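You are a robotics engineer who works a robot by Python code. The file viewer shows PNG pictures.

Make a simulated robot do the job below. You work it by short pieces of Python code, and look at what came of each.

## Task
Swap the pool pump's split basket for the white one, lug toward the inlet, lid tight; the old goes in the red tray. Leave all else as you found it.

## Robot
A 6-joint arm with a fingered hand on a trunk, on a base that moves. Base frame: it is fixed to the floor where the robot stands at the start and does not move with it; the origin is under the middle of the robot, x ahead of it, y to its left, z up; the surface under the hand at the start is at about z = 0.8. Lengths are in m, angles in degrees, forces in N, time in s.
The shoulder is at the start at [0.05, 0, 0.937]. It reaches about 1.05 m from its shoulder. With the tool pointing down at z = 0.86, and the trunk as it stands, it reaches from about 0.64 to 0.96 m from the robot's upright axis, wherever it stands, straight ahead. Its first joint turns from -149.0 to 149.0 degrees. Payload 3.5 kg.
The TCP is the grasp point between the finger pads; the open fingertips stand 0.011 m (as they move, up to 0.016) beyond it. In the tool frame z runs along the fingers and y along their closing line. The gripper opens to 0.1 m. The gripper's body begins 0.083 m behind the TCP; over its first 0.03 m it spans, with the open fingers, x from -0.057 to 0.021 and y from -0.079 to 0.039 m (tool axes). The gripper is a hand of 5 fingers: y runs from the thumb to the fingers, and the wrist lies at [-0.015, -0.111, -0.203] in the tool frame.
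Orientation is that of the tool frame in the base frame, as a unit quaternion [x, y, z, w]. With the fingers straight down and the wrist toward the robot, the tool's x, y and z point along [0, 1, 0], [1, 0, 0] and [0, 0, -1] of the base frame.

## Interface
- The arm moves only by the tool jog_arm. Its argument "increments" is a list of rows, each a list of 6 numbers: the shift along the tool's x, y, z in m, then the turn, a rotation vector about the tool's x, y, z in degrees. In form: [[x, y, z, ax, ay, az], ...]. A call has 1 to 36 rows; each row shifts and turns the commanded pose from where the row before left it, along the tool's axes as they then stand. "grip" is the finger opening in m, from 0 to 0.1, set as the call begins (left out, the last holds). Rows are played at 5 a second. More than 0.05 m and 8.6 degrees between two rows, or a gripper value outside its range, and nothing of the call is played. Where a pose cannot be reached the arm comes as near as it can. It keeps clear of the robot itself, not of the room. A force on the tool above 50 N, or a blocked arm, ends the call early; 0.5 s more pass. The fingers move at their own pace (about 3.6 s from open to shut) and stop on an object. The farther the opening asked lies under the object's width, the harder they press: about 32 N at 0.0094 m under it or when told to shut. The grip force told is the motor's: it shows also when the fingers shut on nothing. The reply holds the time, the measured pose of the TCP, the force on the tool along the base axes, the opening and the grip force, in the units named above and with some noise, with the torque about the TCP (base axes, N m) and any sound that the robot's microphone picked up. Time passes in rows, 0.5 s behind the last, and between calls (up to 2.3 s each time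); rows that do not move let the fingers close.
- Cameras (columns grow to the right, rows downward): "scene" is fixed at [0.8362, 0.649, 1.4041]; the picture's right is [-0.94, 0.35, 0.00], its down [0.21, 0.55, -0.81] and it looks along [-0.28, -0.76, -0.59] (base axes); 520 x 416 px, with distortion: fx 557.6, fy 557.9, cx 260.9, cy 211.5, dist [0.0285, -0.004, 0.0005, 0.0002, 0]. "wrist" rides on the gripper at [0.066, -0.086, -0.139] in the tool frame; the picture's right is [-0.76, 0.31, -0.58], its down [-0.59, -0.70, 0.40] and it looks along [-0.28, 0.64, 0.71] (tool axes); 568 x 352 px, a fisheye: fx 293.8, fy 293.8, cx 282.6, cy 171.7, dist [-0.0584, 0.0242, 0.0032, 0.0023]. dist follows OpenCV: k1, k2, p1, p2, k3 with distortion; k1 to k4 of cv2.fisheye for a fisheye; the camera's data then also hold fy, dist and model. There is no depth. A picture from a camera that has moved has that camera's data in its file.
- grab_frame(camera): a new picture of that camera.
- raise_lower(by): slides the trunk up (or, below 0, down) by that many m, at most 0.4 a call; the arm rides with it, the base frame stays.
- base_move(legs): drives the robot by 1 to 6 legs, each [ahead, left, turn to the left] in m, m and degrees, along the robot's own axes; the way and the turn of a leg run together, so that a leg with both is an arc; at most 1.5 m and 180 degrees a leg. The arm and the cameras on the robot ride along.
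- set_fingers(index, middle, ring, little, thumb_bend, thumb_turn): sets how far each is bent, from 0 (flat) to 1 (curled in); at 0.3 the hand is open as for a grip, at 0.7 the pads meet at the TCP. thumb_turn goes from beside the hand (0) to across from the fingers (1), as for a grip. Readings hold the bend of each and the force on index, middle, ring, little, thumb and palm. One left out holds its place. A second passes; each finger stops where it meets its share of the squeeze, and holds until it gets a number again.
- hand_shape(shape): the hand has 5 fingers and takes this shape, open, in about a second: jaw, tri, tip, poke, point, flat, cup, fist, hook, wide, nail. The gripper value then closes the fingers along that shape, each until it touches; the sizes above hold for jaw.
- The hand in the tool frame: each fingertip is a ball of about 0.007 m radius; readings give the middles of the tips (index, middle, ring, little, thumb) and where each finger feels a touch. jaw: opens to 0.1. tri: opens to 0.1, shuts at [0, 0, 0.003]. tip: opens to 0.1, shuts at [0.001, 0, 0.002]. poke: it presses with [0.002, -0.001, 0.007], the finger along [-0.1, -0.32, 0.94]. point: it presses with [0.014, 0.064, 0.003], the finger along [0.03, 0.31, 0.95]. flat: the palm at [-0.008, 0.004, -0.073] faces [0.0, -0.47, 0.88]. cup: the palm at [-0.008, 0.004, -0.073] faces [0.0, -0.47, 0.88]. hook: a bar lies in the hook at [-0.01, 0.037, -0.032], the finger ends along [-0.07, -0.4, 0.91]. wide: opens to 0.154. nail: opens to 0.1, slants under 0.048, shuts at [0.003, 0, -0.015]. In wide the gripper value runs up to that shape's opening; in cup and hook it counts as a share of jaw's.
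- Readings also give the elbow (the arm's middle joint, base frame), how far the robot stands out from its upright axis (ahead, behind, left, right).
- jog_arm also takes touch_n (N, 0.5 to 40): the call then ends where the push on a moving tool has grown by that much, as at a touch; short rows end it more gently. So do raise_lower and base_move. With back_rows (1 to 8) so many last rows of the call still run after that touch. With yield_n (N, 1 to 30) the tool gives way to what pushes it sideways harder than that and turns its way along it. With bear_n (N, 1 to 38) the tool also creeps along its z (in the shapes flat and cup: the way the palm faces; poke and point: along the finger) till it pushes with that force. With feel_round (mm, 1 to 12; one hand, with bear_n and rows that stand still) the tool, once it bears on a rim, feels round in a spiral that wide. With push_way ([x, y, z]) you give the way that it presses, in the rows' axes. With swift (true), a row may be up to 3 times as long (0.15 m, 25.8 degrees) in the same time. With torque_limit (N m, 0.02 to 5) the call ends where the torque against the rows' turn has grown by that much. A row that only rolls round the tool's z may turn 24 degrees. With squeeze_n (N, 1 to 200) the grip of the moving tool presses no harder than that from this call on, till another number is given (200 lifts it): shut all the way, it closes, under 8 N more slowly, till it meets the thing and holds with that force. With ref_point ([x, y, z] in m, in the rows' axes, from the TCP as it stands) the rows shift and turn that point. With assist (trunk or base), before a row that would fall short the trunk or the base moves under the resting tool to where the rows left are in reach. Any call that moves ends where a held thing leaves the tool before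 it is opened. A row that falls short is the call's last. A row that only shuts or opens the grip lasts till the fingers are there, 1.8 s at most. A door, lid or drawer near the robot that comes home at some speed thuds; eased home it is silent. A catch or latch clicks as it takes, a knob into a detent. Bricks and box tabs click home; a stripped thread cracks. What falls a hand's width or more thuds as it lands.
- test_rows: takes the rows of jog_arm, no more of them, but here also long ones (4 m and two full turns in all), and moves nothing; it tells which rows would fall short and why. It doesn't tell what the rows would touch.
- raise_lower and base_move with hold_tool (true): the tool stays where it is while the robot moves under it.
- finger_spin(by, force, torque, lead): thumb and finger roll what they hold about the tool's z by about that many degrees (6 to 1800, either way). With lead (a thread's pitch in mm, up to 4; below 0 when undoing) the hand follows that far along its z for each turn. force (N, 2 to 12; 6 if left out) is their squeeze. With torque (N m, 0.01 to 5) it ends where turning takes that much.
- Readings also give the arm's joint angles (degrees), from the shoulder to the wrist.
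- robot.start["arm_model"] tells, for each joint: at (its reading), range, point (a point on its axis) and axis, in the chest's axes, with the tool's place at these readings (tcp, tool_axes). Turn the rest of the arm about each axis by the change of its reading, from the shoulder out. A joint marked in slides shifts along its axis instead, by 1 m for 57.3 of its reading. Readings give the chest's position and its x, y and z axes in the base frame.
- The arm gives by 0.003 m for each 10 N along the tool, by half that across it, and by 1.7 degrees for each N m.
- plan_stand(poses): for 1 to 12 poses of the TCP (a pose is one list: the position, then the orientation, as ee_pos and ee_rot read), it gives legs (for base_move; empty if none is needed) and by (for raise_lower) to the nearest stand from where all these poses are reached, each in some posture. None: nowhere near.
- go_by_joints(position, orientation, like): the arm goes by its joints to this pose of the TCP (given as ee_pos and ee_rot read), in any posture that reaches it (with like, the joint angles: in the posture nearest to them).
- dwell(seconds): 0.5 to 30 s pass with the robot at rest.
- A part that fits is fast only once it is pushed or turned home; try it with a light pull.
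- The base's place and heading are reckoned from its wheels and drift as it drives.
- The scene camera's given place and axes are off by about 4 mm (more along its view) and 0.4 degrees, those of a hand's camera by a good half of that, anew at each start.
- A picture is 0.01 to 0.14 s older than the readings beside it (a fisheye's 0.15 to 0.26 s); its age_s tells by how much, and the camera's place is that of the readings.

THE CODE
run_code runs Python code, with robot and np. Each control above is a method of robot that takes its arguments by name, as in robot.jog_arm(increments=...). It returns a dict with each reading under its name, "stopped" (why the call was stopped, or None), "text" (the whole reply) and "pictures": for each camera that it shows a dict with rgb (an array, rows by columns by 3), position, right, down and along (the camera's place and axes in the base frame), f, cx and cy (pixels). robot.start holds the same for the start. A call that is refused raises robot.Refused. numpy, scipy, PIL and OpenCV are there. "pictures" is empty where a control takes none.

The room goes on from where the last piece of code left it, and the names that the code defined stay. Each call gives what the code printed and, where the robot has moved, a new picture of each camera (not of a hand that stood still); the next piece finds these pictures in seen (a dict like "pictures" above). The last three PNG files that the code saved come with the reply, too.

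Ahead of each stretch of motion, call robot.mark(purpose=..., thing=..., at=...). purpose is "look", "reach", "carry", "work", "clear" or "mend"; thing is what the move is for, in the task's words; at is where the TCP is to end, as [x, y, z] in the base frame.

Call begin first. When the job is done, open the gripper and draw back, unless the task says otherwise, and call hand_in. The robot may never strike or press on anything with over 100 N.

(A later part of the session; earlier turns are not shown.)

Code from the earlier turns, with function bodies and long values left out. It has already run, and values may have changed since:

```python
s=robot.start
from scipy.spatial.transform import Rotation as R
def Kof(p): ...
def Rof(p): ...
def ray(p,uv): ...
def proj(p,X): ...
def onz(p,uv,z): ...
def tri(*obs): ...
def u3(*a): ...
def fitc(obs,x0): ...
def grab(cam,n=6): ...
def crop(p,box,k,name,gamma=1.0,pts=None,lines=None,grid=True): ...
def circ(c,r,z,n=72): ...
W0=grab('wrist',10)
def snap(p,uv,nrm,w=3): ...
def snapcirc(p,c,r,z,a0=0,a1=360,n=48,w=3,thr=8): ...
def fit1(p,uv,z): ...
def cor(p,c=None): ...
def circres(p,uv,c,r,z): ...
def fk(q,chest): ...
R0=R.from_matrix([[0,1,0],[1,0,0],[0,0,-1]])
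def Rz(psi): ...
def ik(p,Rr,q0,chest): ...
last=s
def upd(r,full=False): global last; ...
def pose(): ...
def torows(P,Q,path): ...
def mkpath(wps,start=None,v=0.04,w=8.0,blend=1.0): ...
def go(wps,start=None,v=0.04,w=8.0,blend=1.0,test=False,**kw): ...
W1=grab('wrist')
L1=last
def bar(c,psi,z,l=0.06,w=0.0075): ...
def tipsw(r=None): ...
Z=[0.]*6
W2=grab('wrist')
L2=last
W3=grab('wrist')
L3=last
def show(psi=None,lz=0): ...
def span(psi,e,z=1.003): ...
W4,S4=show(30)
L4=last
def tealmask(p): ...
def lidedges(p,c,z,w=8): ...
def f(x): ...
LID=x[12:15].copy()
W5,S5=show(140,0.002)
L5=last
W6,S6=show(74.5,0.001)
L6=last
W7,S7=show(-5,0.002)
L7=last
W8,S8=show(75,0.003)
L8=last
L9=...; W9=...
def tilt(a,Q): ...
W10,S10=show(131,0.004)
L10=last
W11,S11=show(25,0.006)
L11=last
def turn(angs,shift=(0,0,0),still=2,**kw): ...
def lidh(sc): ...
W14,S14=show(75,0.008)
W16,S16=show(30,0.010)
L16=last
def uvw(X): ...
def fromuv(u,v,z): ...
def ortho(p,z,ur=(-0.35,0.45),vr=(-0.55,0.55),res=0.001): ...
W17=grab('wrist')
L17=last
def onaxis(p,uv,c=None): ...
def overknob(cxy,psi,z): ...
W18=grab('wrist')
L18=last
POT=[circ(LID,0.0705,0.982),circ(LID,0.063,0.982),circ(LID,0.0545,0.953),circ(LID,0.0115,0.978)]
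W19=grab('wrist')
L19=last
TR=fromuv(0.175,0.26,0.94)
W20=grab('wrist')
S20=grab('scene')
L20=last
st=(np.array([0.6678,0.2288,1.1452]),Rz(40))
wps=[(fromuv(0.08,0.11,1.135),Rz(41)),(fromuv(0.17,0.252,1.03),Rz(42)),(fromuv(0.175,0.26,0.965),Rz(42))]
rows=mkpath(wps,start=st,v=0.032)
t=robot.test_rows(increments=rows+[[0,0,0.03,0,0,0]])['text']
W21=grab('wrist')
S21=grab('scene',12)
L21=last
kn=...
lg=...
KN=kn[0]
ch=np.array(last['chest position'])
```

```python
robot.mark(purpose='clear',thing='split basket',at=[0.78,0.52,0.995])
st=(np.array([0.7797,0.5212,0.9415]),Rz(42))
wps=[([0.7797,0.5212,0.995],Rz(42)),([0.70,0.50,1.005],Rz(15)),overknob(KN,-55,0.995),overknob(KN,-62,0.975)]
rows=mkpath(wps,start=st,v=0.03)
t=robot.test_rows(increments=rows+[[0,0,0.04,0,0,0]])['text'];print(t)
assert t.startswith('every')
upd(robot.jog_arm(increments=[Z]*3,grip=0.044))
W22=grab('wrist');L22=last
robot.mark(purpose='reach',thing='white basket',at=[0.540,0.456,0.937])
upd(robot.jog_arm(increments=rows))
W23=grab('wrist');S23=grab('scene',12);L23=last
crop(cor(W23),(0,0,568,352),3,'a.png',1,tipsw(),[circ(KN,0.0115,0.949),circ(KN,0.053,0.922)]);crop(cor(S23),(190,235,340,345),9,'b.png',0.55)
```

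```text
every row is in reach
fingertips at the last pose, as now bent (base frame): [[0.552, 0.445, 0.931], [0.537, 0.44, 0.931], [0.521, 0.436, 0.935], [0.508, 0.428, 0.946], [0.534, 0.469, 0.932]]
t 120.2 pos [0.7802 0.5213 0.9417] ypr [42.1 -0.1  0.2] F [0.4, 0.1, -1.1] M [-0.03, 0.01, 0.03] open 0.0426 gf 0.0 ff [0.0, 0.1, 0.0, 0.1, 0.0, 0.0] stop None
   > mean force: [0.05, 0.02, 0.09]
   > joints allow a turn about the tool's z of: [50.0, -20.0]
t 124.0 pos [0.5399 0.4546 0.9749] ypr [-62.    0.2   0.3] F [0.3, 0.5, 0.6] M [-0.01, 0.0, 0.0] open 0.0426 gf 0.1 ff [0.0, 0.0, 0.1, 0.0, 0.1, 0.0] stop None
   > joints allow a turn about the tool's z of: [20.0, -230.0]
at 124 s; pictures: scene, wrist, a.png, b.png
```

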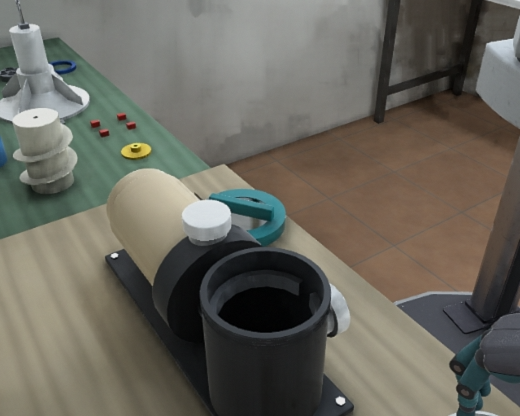

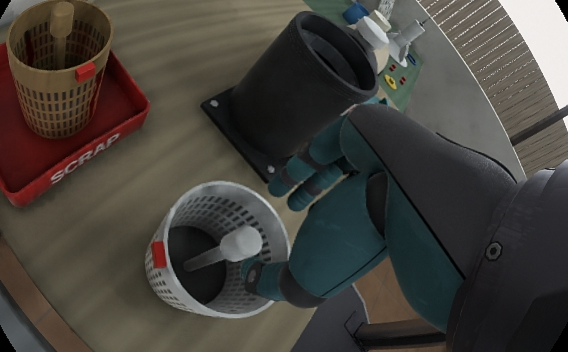

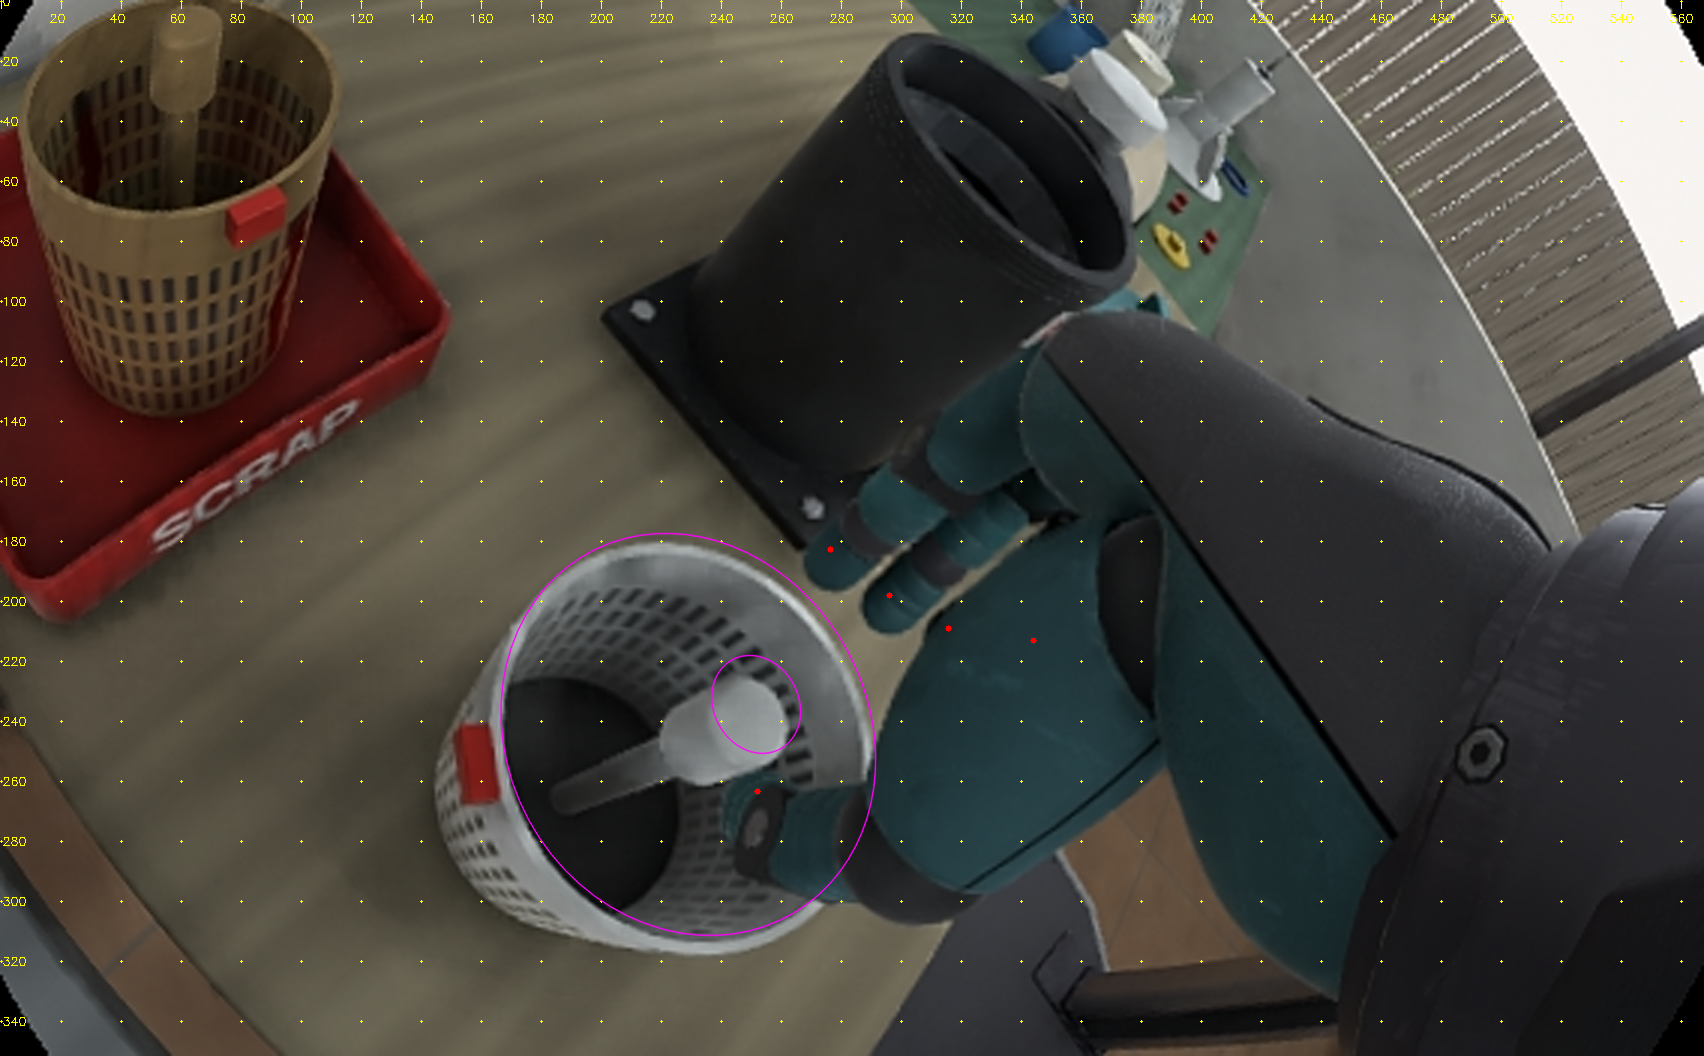

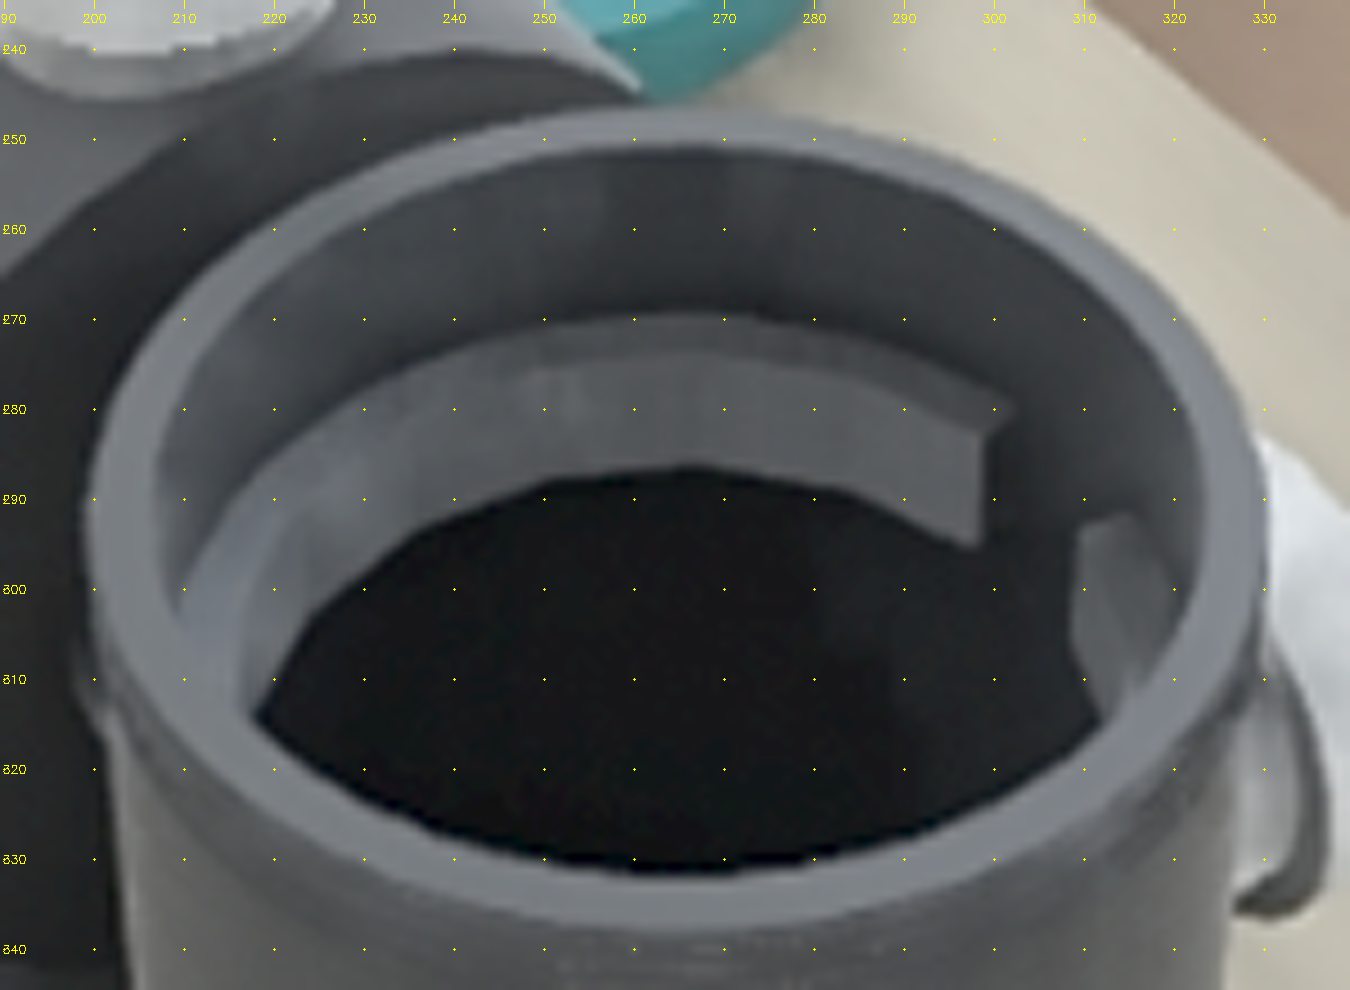

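```python
pairs=[(W0,s),(W1,L1),(W2,L2),(W3,L3),(W4,L4),(W5,L5),(W6,L6),(W7,L7),(W8,L8),(W9,L9),(W10,L10),(W11,L11),(W16,L16),(W17,L17),(W18,L18),(W19,L19),(W20,L20),(W21,L21),(W23,L23)]
cp=[];cr=[]
for w,l in pairs:
    Q=R.from_quat(l['ee_rot']);cp.append(Q.inv().apply(w['position']-l['ee_pos']));cr.append(Q.inv()*R.from_matrix(Rof(w)))
cp=np.array(cp);CP=cp.mean(0);CR=R.concatenate(cr).mean();print(CP,cp.std(0),np.degrees([(k*CR.inv()).magnitude() for k in cr]).round(2))
def tcp_of(w):
    Q=R.from_matrix(Rof(w))*CR.inv();return w['position']-Q.apply(CP),Q
for w,l in pairs: print(tcp_of(w)[0],np.array(l['ee_pos']))
def intool(w):
    q=dict(w);q['position']=CP.copy();q['right'],q['down'],q['along']=CR.as_matrix().T;return cor(q)
X=uvw(onz(cor(S23),[[298.7,282.8],[302.7,279.7],[309.3,293.7],[315.3,291.2]],0.9527));print(X,np.degrees(np.arctan2(X[:,1],X[:,0]))%360+13)
crop(cor(W23),(135,170,305,330),8,'a.png',0.9)
```

```text
[ 0.0662 -0.0858 -0.1386] [0.0013 0.0011 0.0008] [0.11 0.14 0.13 0.07 0.13 0.1  0.13 0.29 0.1  0.15 0.09 0.09 0.1  0.07 0.11 0.24 0.1  0.15 0.13]
[0.7338 0.1048 1.0553] [0.7341 0.1036 1.0558]
[0.6675 0.2289 1.042 ] [0.6687 0.2271 1.0423]
[0.6675 0.2281 1.0035] [0.6679 0.2278 1.0042]
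[0.67   0.2245 1.0034] [0.6714 0.225  1.0026]
[0.673  0.2311 1.0025] [0.6709 0.2298 1.0022]
[0.6709 0.2319 1.0033] [0.671  0.2298 1.0035]
[0.6697 0.23   1.0064] [0.6703 0.2289 1.0053]
[0.6667 0.2304 1.0052] [0.6679 0.2293 1.0039]
[0.6662 0.23   1.0069] [0.6682 0.2285 1.0072]
[0.6685 0.2296 1.007 ] [0.6674 0.2266 1.0067]
[0.6658 0.23   1.0096] [0.6667 0.2286 1.0111]
[0.6683 0.2283 1.0067] [0.6663 0.2284 1.0081]
[0.6688 0.2281 1.0164] [0.6684 0.2285 1.0161]
[ 0.577  -0.1209  0.8599] [ 0.5768 -0.1227  0.8596]
[0.6682 0.2292 1.003 ] [0.6673 0.2291 1.0037]
[0.668  0.2279 0.9658] [0.6674 0.2286 0.9653]
[0.6674 0.2292 1.1463] [0.6681 0.2286 1.1454]
[0.7785 0.5225 0.9665] [0.779  0.5214 0.9671]
[0.5392 0.4571 0.9754] [0.5399 0.4546 0.9749]
[[-0.055  -0.0098  0.9527]
 [-0.0621 -0.0114  0.9527]
 [-0.0541  0.0115  0.9527]
 [-0.0624  0.0121  0.9527]] [203.0944 203.3933 180.9961 181.9916]
at 124 s; pictures: a.png
```

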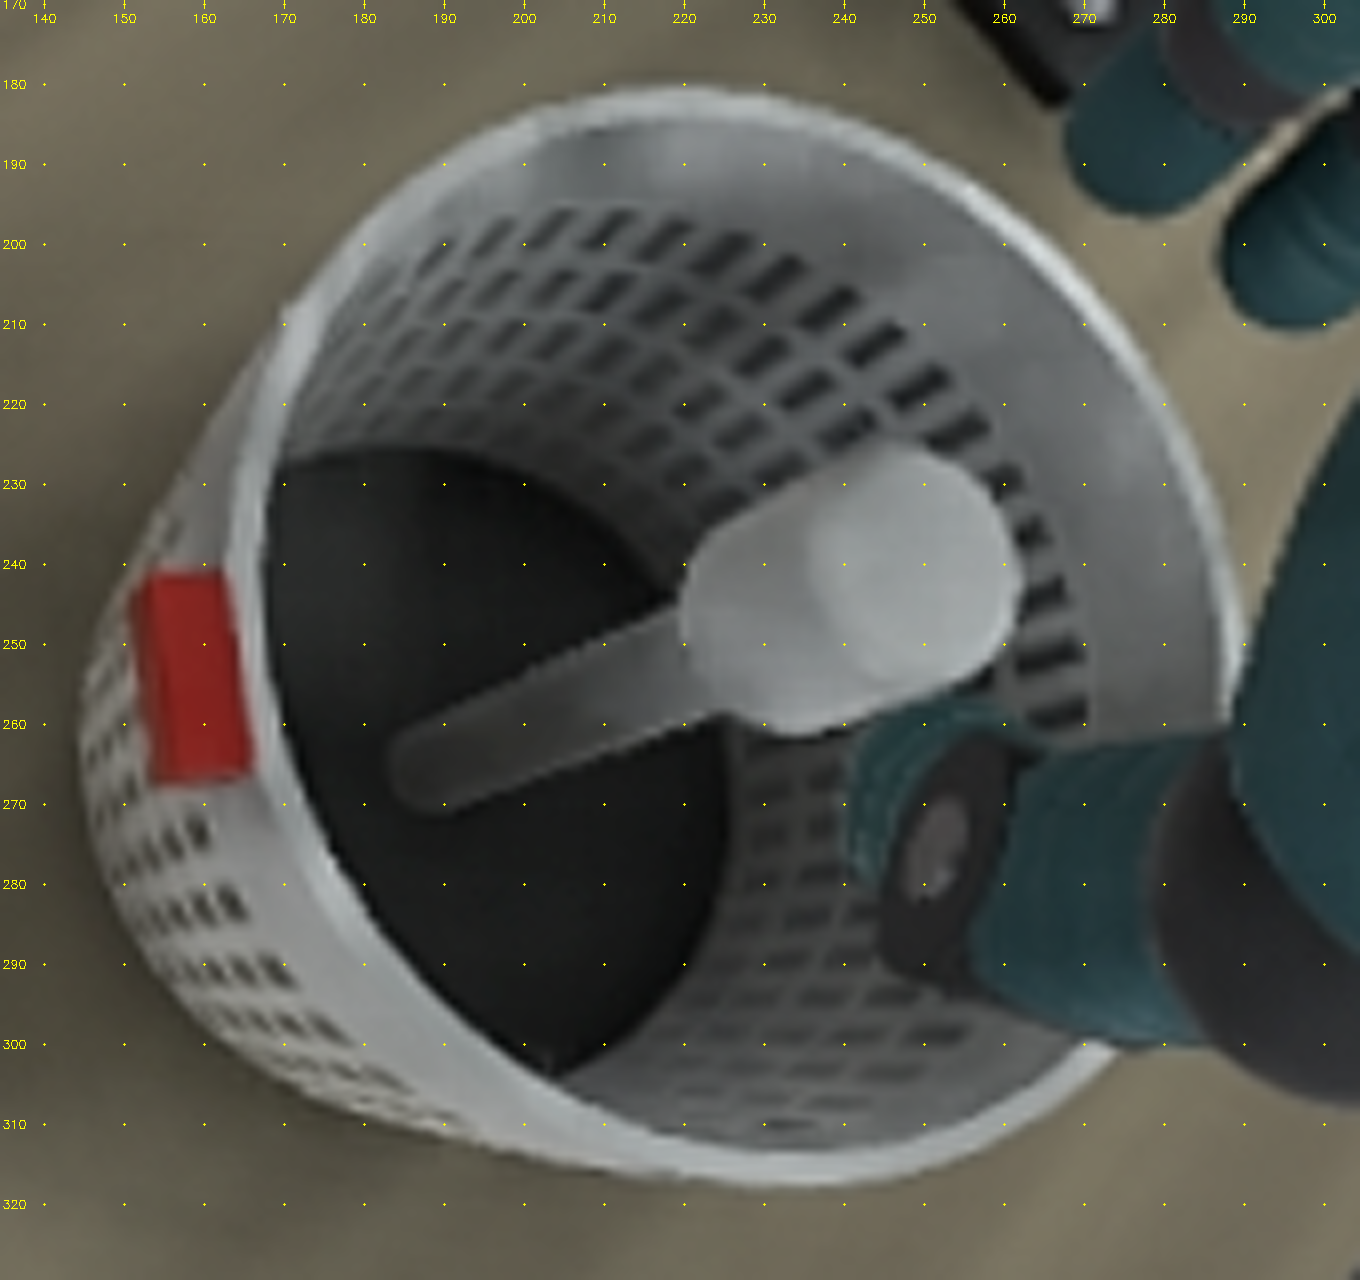

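```python
T=intool(W23)
rim_o=np.array([[180,196.5],[200,184],[220,180.2],[240,183.3],[260,194.2],[280,221],[289,245],[270,303.5],[250,315.5],[235,317.8]])
rim_i=np.array([[171.5,220],[167.5,240],[169,260],[177,280],[190,295],[210,307.5],[235,313.5],[260,306.5],[286.5,250],[278,224],[260,198.7],[240,187.5],[220,184.5]])
for z in [0.051,0.053,0.055]:
    a,_=fit1(T,rim_o,z);b,_=fit1(T,rim_i,z)
    L=onz(T,[[153.5,241],[162.3,240.8],[166.2,266.8],[156.5,268]],z+0.002)
    d=L.mean(0)[:2]-b[:2]
    print(z,a,b,'knob',onz(T,[248.8,239.7],z-0.027),'foot',onz(T,[188.3,265.8],z+0.118),'lug rel az',np.degrees(np.arctan2(d[0],d[1])),np.linalg.norm(L[:,:2]-b[:2],axis=1),np.linalg.norm(L[1]-L[2]))
print('old before',onz(intool(W18),[250.5,236.5],0.0245),'gripped',onz(intool(W19),[283.5,220.5],-0.0125),'lifted',onz(intool(W20),[281.5,222.5],-0.011))
```

```text
0.051 [-0.0005 -0.004   0.0531] [-0.0006 -0.004   0.0498] knob [[-0.0001 -0.0047  0.024 ]] foot [[-0.0027 -0.0021  0.169 ]] lug rel az 127.84753916622813 [0.059  0.0527 0.0529 0.0598] 0.01798043530950038
0.053 [-0.0011 -0.0031  0.0537] [-0.0013 -0.0031  0.0503] knob [[-0.0008 -0.0037  0.026 ]] foot [[-0.0031 -0.0016  0.171 ]] lug rel az 127.85001400447567 [0.0596 0.0532 0.0534 0.0604] 0.018165594415057457
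0.055 [-0.0018 -0.0022  0.0542] [-0.002  -0.0023  0.0508] knob [[-0.0016 -0.0027  0.028 ]] foot [[-0.0036 -0.001   0.173 ]] lug rel az 127.85243305393365 [0.0602 0.0538 0.054  0.0611] 0.01835075352061452
old before [[-0.0004 -0.0017  0.0245]] gripped [[-0.0008 -0.0006 -0.0125]] lifted [[-0.0008 -0.0015 -0.011 ]]
at 124 s; pictures: none, as the robot has not moved
```

```python
upd(robot.jog_arm(increments=[[-0.0005,-0.0009,0.008,0,0,0],[-0.0005,-0.0009,0.012,0,0,0],[0,0,0.012,0,0,0],[0,0,0.008,0,0,0]],grip=0.034))
assert not last['stopped'] and max(last['finger forces'])<1
upd(robot.jog_arm(increments=[Z]*3,grip=0.0,squeeze_n=16))
W24=grab('wrist');L24=last
crop(cor(W24),(140,150,330,330),7,'a.png',0.9)
```

```text
t 125.2 pos [0.5392 0.457  0.9361] ypr [-62.    0.3   0.1] F [-0.3, -0.7, 0.5] M [0.02, 0.02, 0.01] open 0.0339 gf 0.1 ff [0.0, 0.0, 0.0, 0.0, 0.0, 0.0] stop None
   > joints allow a turn about the tool's z of: [30.0, -240.0]
t 127.0 pos [0.5392 0.4571 0.9365] ypr [-62.    0.2   0.1] F [-0.8, 0.1, 0.8] M [-0.01, -0.01, 0.0] open 0.0125 gf 11.5 ff [6.5, 3.6, 0.1, 0.0, 10.1, 0.1] stop None
   > mean force: [-0.02, 0.1, 0.18]
   > touch: [[0.0041, 0.0098, 0.0038], [-0.0081, 0.0088, 0.0041], -, -, [-0.0001, -0.0103, 0.0023]]
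   > joints allow a turn about the tool's z of: [30.0, -240.0]
at 127 s; pictures: scene, wrist, a.png
```

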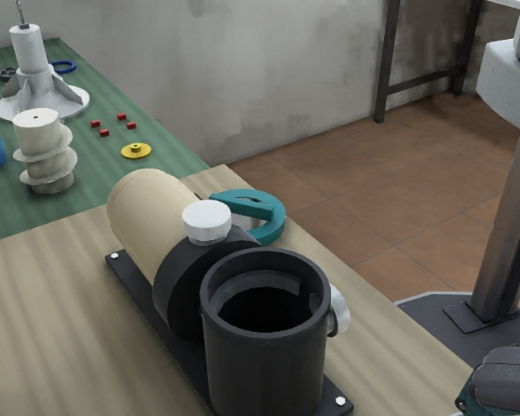

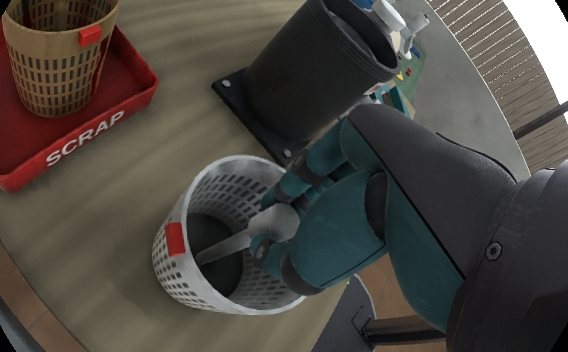

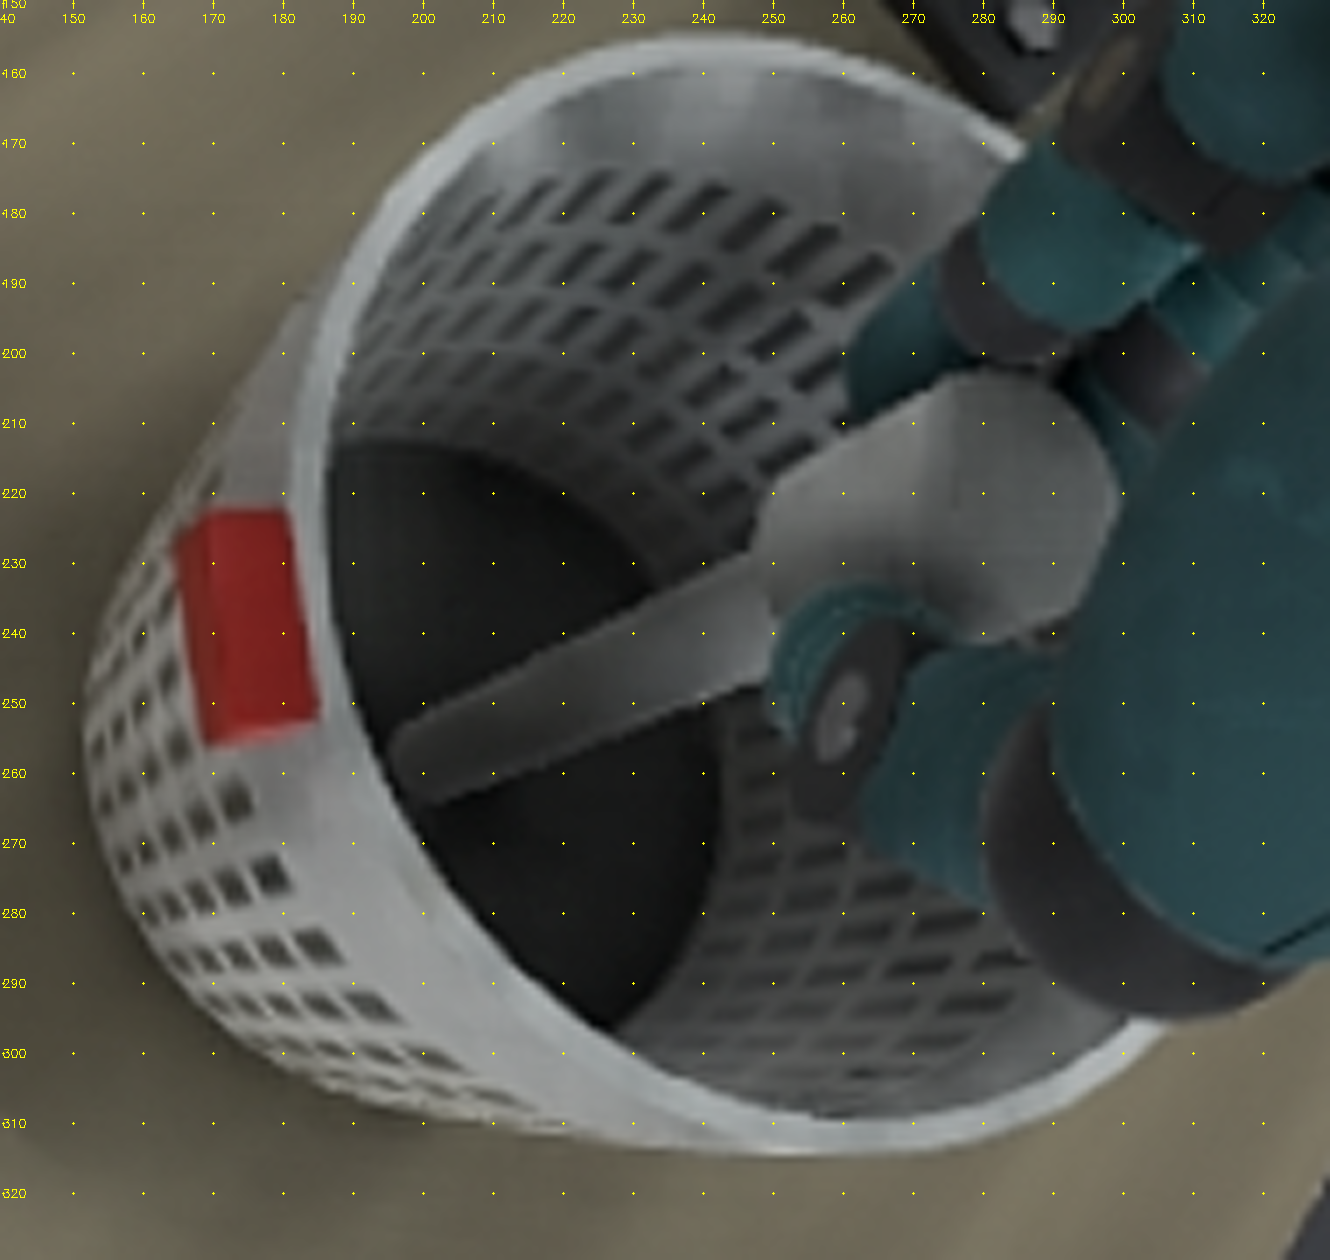

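```python
def overpot(psi,z,off=(-0.0008,-0.0008)): return (np.r_[LID[:2],z]-Rz(psi).apply([off[0],off[1],0]),Rz(psi))
st=(np.array([0.5392,0.457,0.936]),Rz(-62))
wps=[([0.5392,0.457,0.975],Rz(-62)),([0.548,0.44,1.09],Rz(-28)),([0.585,0.375,1.148],Rz(4)),overpot(60,1.148),overpot(64.5,1.128)]
rows=mkpath(wps,start=st,v=0.028,w=7.5)
t=robot.test_rows(increments=rows+[[0,0,0.16,0,0,0]])['text'];print(t)
assert t.startswith('every')
robot.mark(purpose='carry',thing='white basket',at=[0.668,0.229,0.966])
upd(robot.jog_arm(increments=rows))
W25=grab('wrist');S25=grab('scene');L25=last
crop(cor(W25),(90,140,330,352),6,'a.png',0.9,None,POT[:3]);crop(cor(S25),(170,130,360,360),6,'b.png',0.8,None,POT[:3]+[circ(LID,0.054,1.128-0.015),circ(LID,0.046,1.128-0.137)])
```

```text
every row is in reach
fingertips at the last pose, as now bent (base frame): [[0.669, 0.245, 0.962], [0.684, 0.237, 0.962], [0.696, 0.226, 0.966], [0.712, 0.221, 0.977], [0.661, 0.216, 0.964]]
t 128.6 pos [0.5463 0.4442 1.0554] ypr [-37.9   0.3  -0.3] F [-1.0, -0.3, 0.3] M [0.0, -0.01, 0.06] open 0.0031 gf 0.0 ff [0.1, 0.0, 0.0, 0.0, 0.0, 0.0] stop stopped in row 6: the held thing left the tool; the commanded pose is now the measured one
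   > joints allow a turn about the tool's z of: [30.0, -140.0]
   > stopped in row 6: the held thing left the tool; the commanded pose is now the measured one
at 129 s; pictures: scene, wrist, a.png, b.png
```

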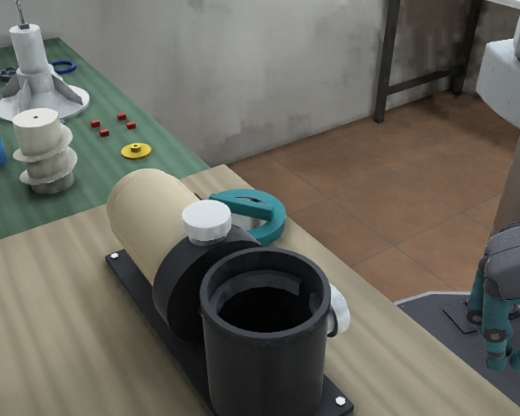

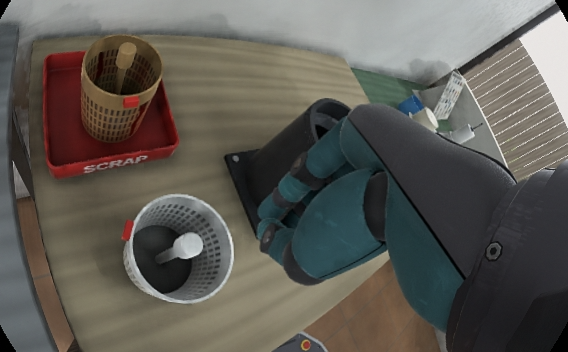

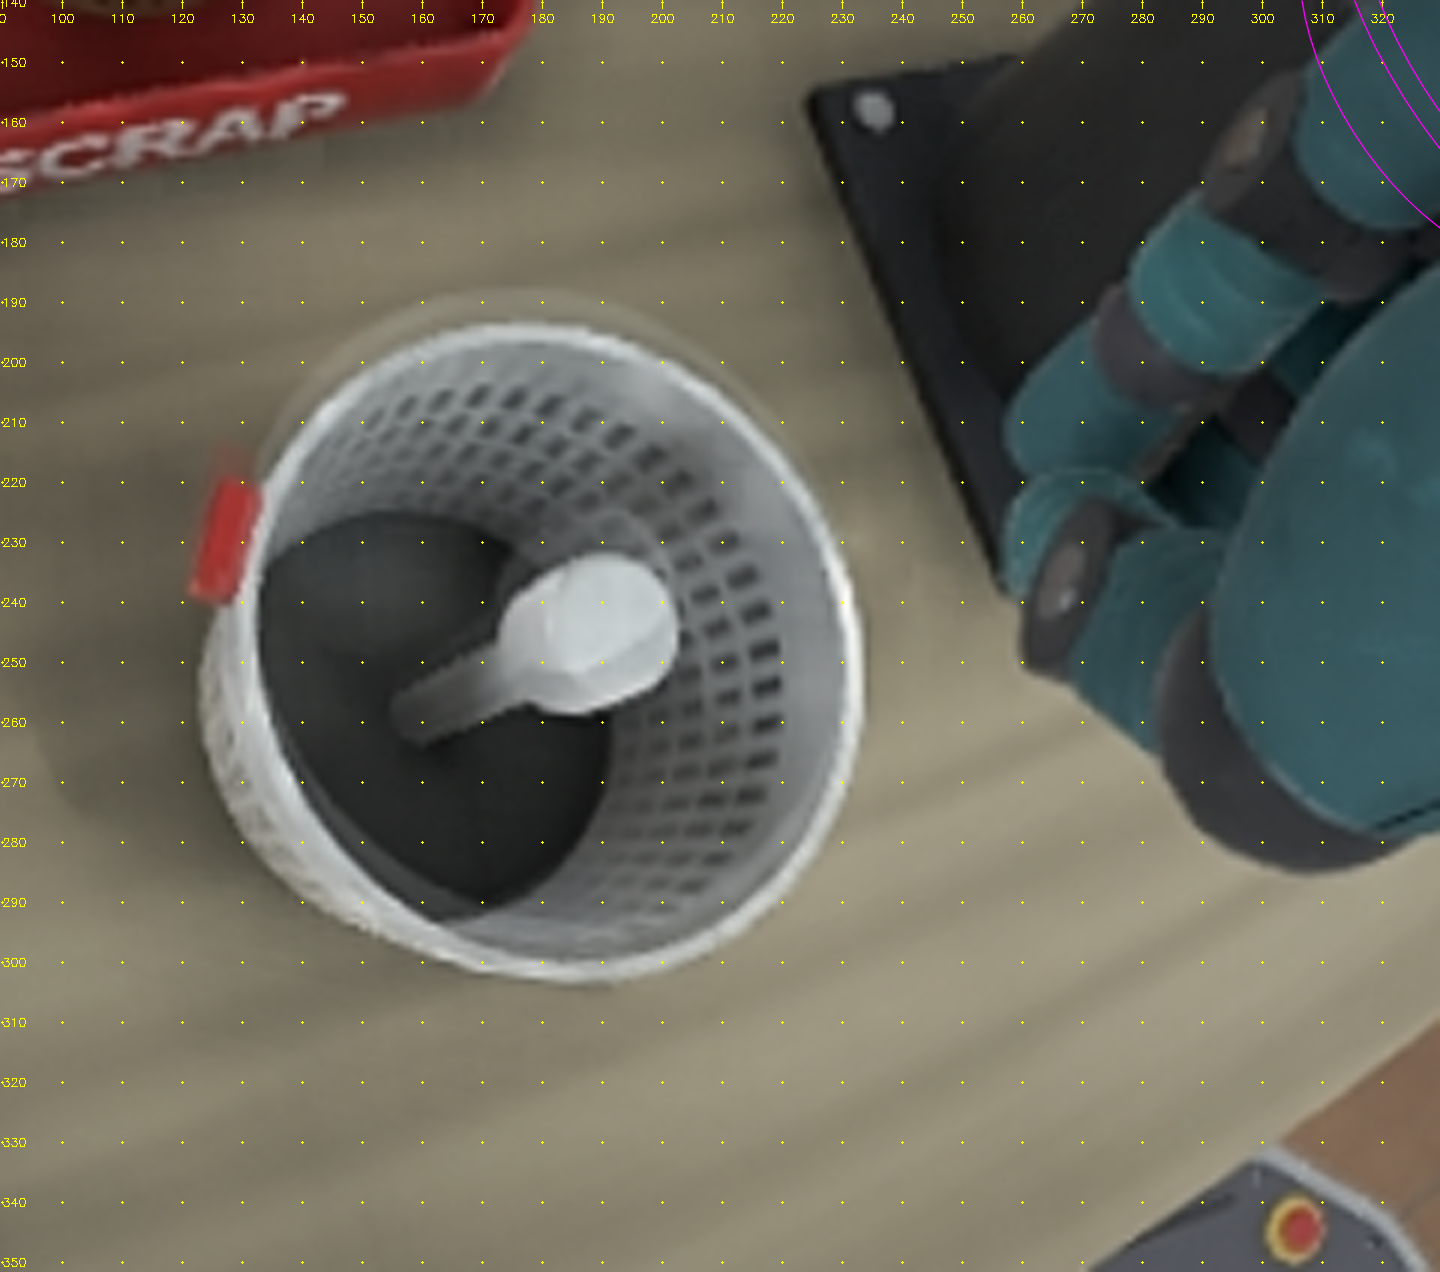

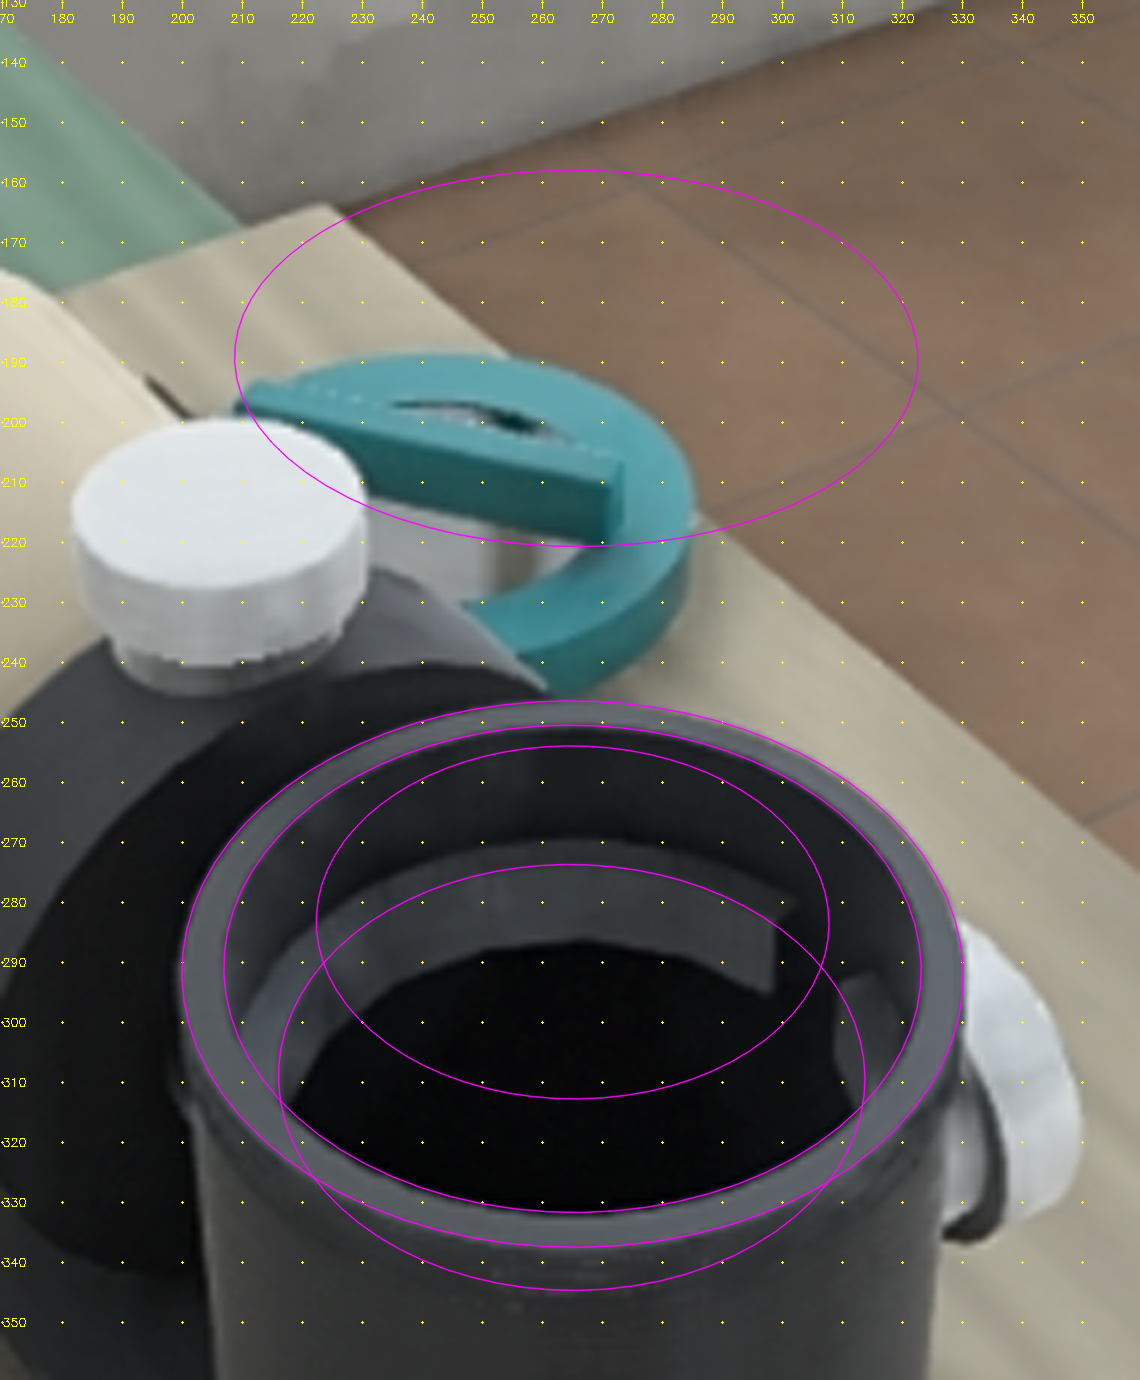

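```python
print(last['text'])
W25=grab('wrist');S25=grab('scene')
print(tcp_of(W25)[0],(tcp_of(W25)[1]*R0.inv()).as_euler('ZYX',degrees=True))
K0=np.array([0.5392,0.457,0])+Rz(-62).apply([-0.0008,-0.0008,0])
crop(cor(W25),(100,170,260,320),8,'a.png',0.9,None,[circ(K0,0.054,0.921),circ(K0,0.011,0.948)])
crop(cor(W23),(205,210,275,275),14,'b.png',1.2);crop(cor(W18),(205,205,275,270),14,'c.png',0.9)
```

```text
t: 128.6
ee_pos: [0.5463, 0.4442, 1.0554]
ee_rot: [0.898, 0.439, -0.003, -0.001]
ft_force: [-1.0, -0.3, 0.3]
moment: [0.0, -0.01, 0.06]
opening: 0.0031
grasp_force: 0.0
shape: jaw
bend: [0.68, 0.71, 0.71, 0.72, 0.7, 1.0]
finger forces: [0.1, 0.0, 0.0, 0.0, 0.0, 0.0]
fingertips: [[0.0066, 0.0102, 0.0031], [-0.0113, 0.0053, 0.004], [-0.0265, 0.0034, -0.0002], [-0.0418, 0.0052, -0.012], [-0.0004, -0.0067, 0.0031]]
joint angles: [-51.1, 95.5, 0.0, 9.3, -36.8, -93.9, 85.8]
elbow: [0.3897, 0.4205, 1.25]
joints allow a turn about the tool's z of: [30.0, -140.0]
trunk travel left (down, up): [-0.692, 0.018]
robot x, y, heading: [0.0002, -0.0013, -0.0]
stands out: [0.589, 0.31, 0.578, 0.31]
chest position: [-0.0019, 0.0016, 1.1971]
chest axes: [[1.0, 0.0, 0.001], [0.0, 1.0, -0.0016], [-0.001, 0.0016, 1.0]]
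stopped in row 6: the held thing left the tool; the commanded pose is now the measured one
[0.5476 0.4434 1.0552] [-37.8696   0.2795  -0.1843]
at 129 s; pictures: a.png, b.png, c.png
```

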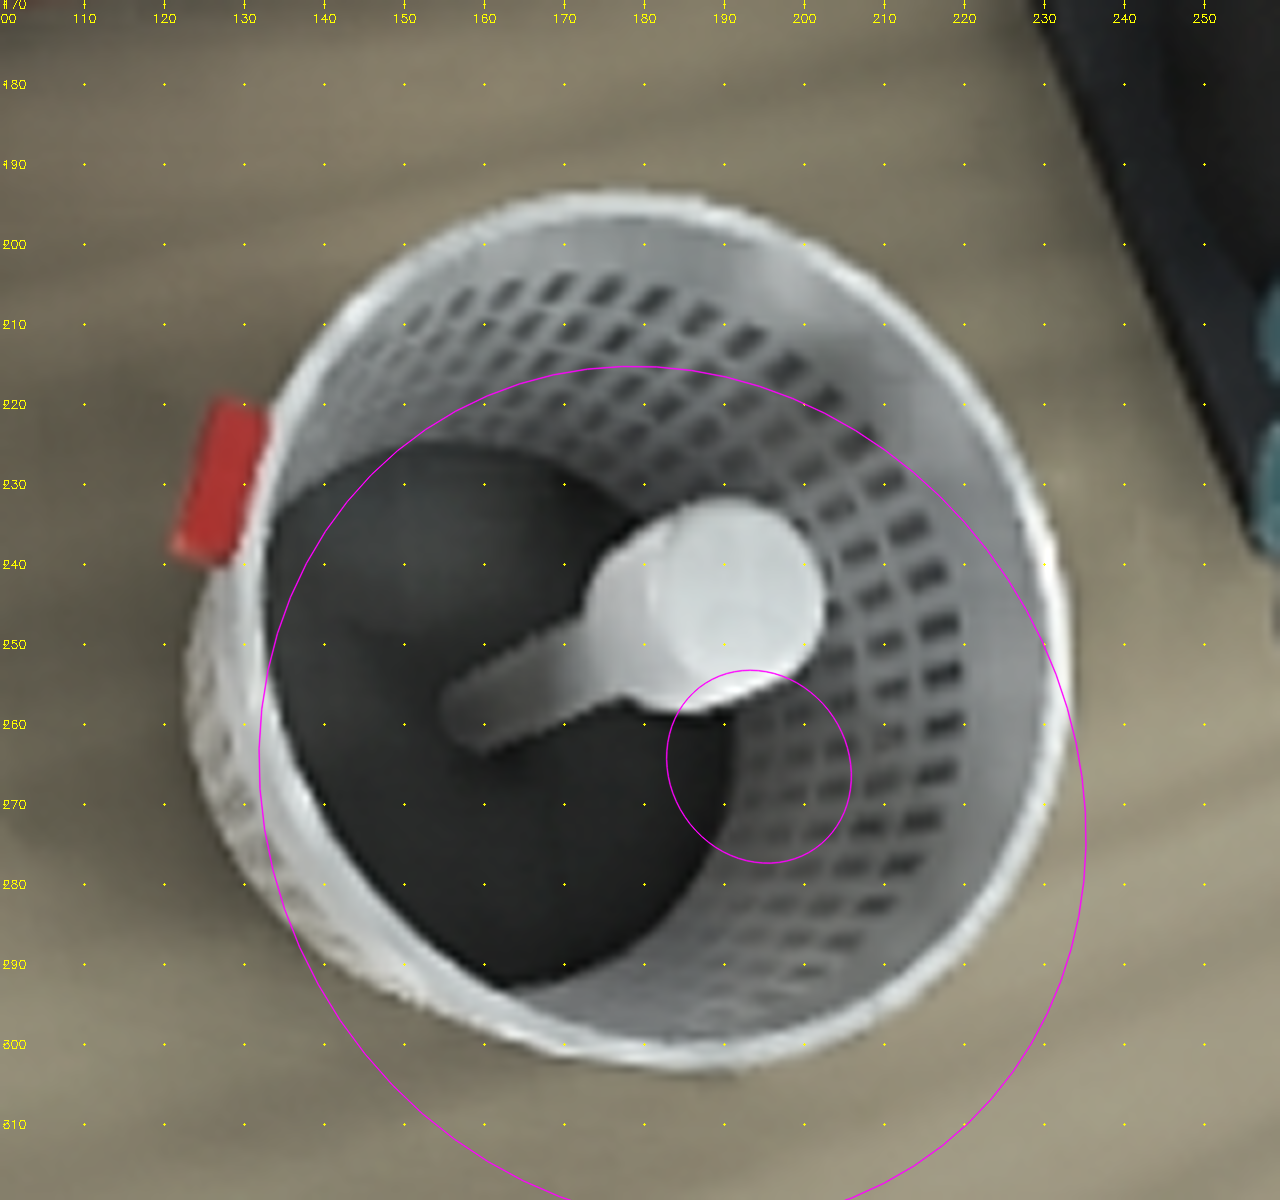

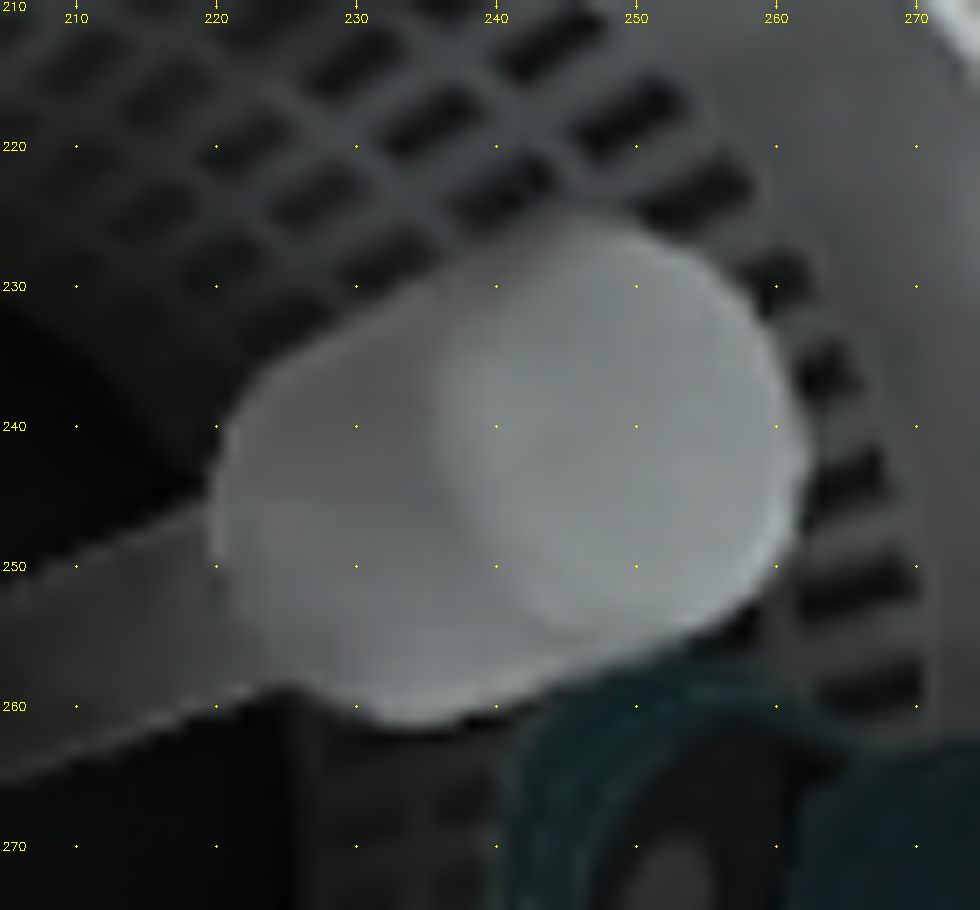

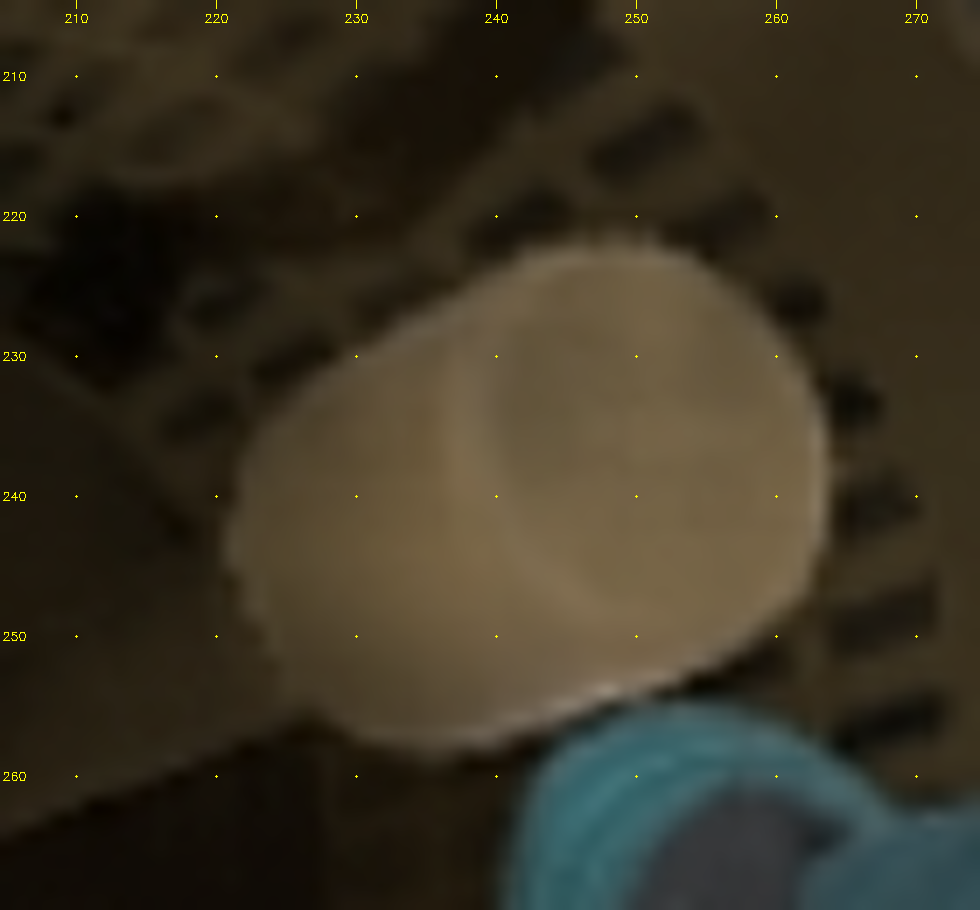

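```python
V=cor(W25);V['position']=V['position']+0.5*(np.array(last['ee_pos'])-tcp_of(W25)[0])
ro=np.array([[140,212],[160,196.3],[178,192.8],[200,199],[220,217.3],[233.3,248],[229,275],[210,296.5],[185,303.5]])
ri=np.array([[140,217.5],[132.7,245],[140,274],[160,292],[185,299.5],[210,292.3],[229.7,250],[220,222.5],[200,202.7],[178,196.3],[160,200]])
for z in [0.919,0.921,0.923]:
    a,_=fit1(V,ro,z);b,res=fit1(V,ri,z)
    L=onz(V,[[127,219],[133.3,221.2],[127.7,240],[121,238.7]],z-0.002);d=L.mean(0)[:2]-b[:2]
    print(z,a,b,np.abs(res).max(),'knob',onz(V,[191.3,243.7],z+0.027),'foot',onz(V,[158.8,258.7],z-0.118),'lug',np.degrees(np.arctan2(d[1],d[0])))
print(K0)
```

```text
0.919 [0.5593 0.4558 0.0561] [0.5592 0.4561 0.0523] 0.0009485607804479088 knob [[0.5576 0.4563 0.946 ]] foot [[0.5631 0.456  0.801 ]] lug 69.62606680023205
0.921 [0.559  0.4564 0.0557] [0.5589 0.4568 0.052 ] 0.0009420595118345074 knob [[0.5573 0.457  0.948 ]] foot [[0.5628 0.4565 0.803 ]] lug 69.62278726914208
0.923 [0.5587 0.4571 0.0553] [0.5586 0.4574 0.0516] 0.0009355567915289922 knob [[0.557  0.4577 0.95  ]] foot [[0.5626 0.4569 0.805 ]] lug 69.61945655871571
[0.5381 0.4573 0.    ]
at 129 s; pictures: none, as the robot has not moved
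```

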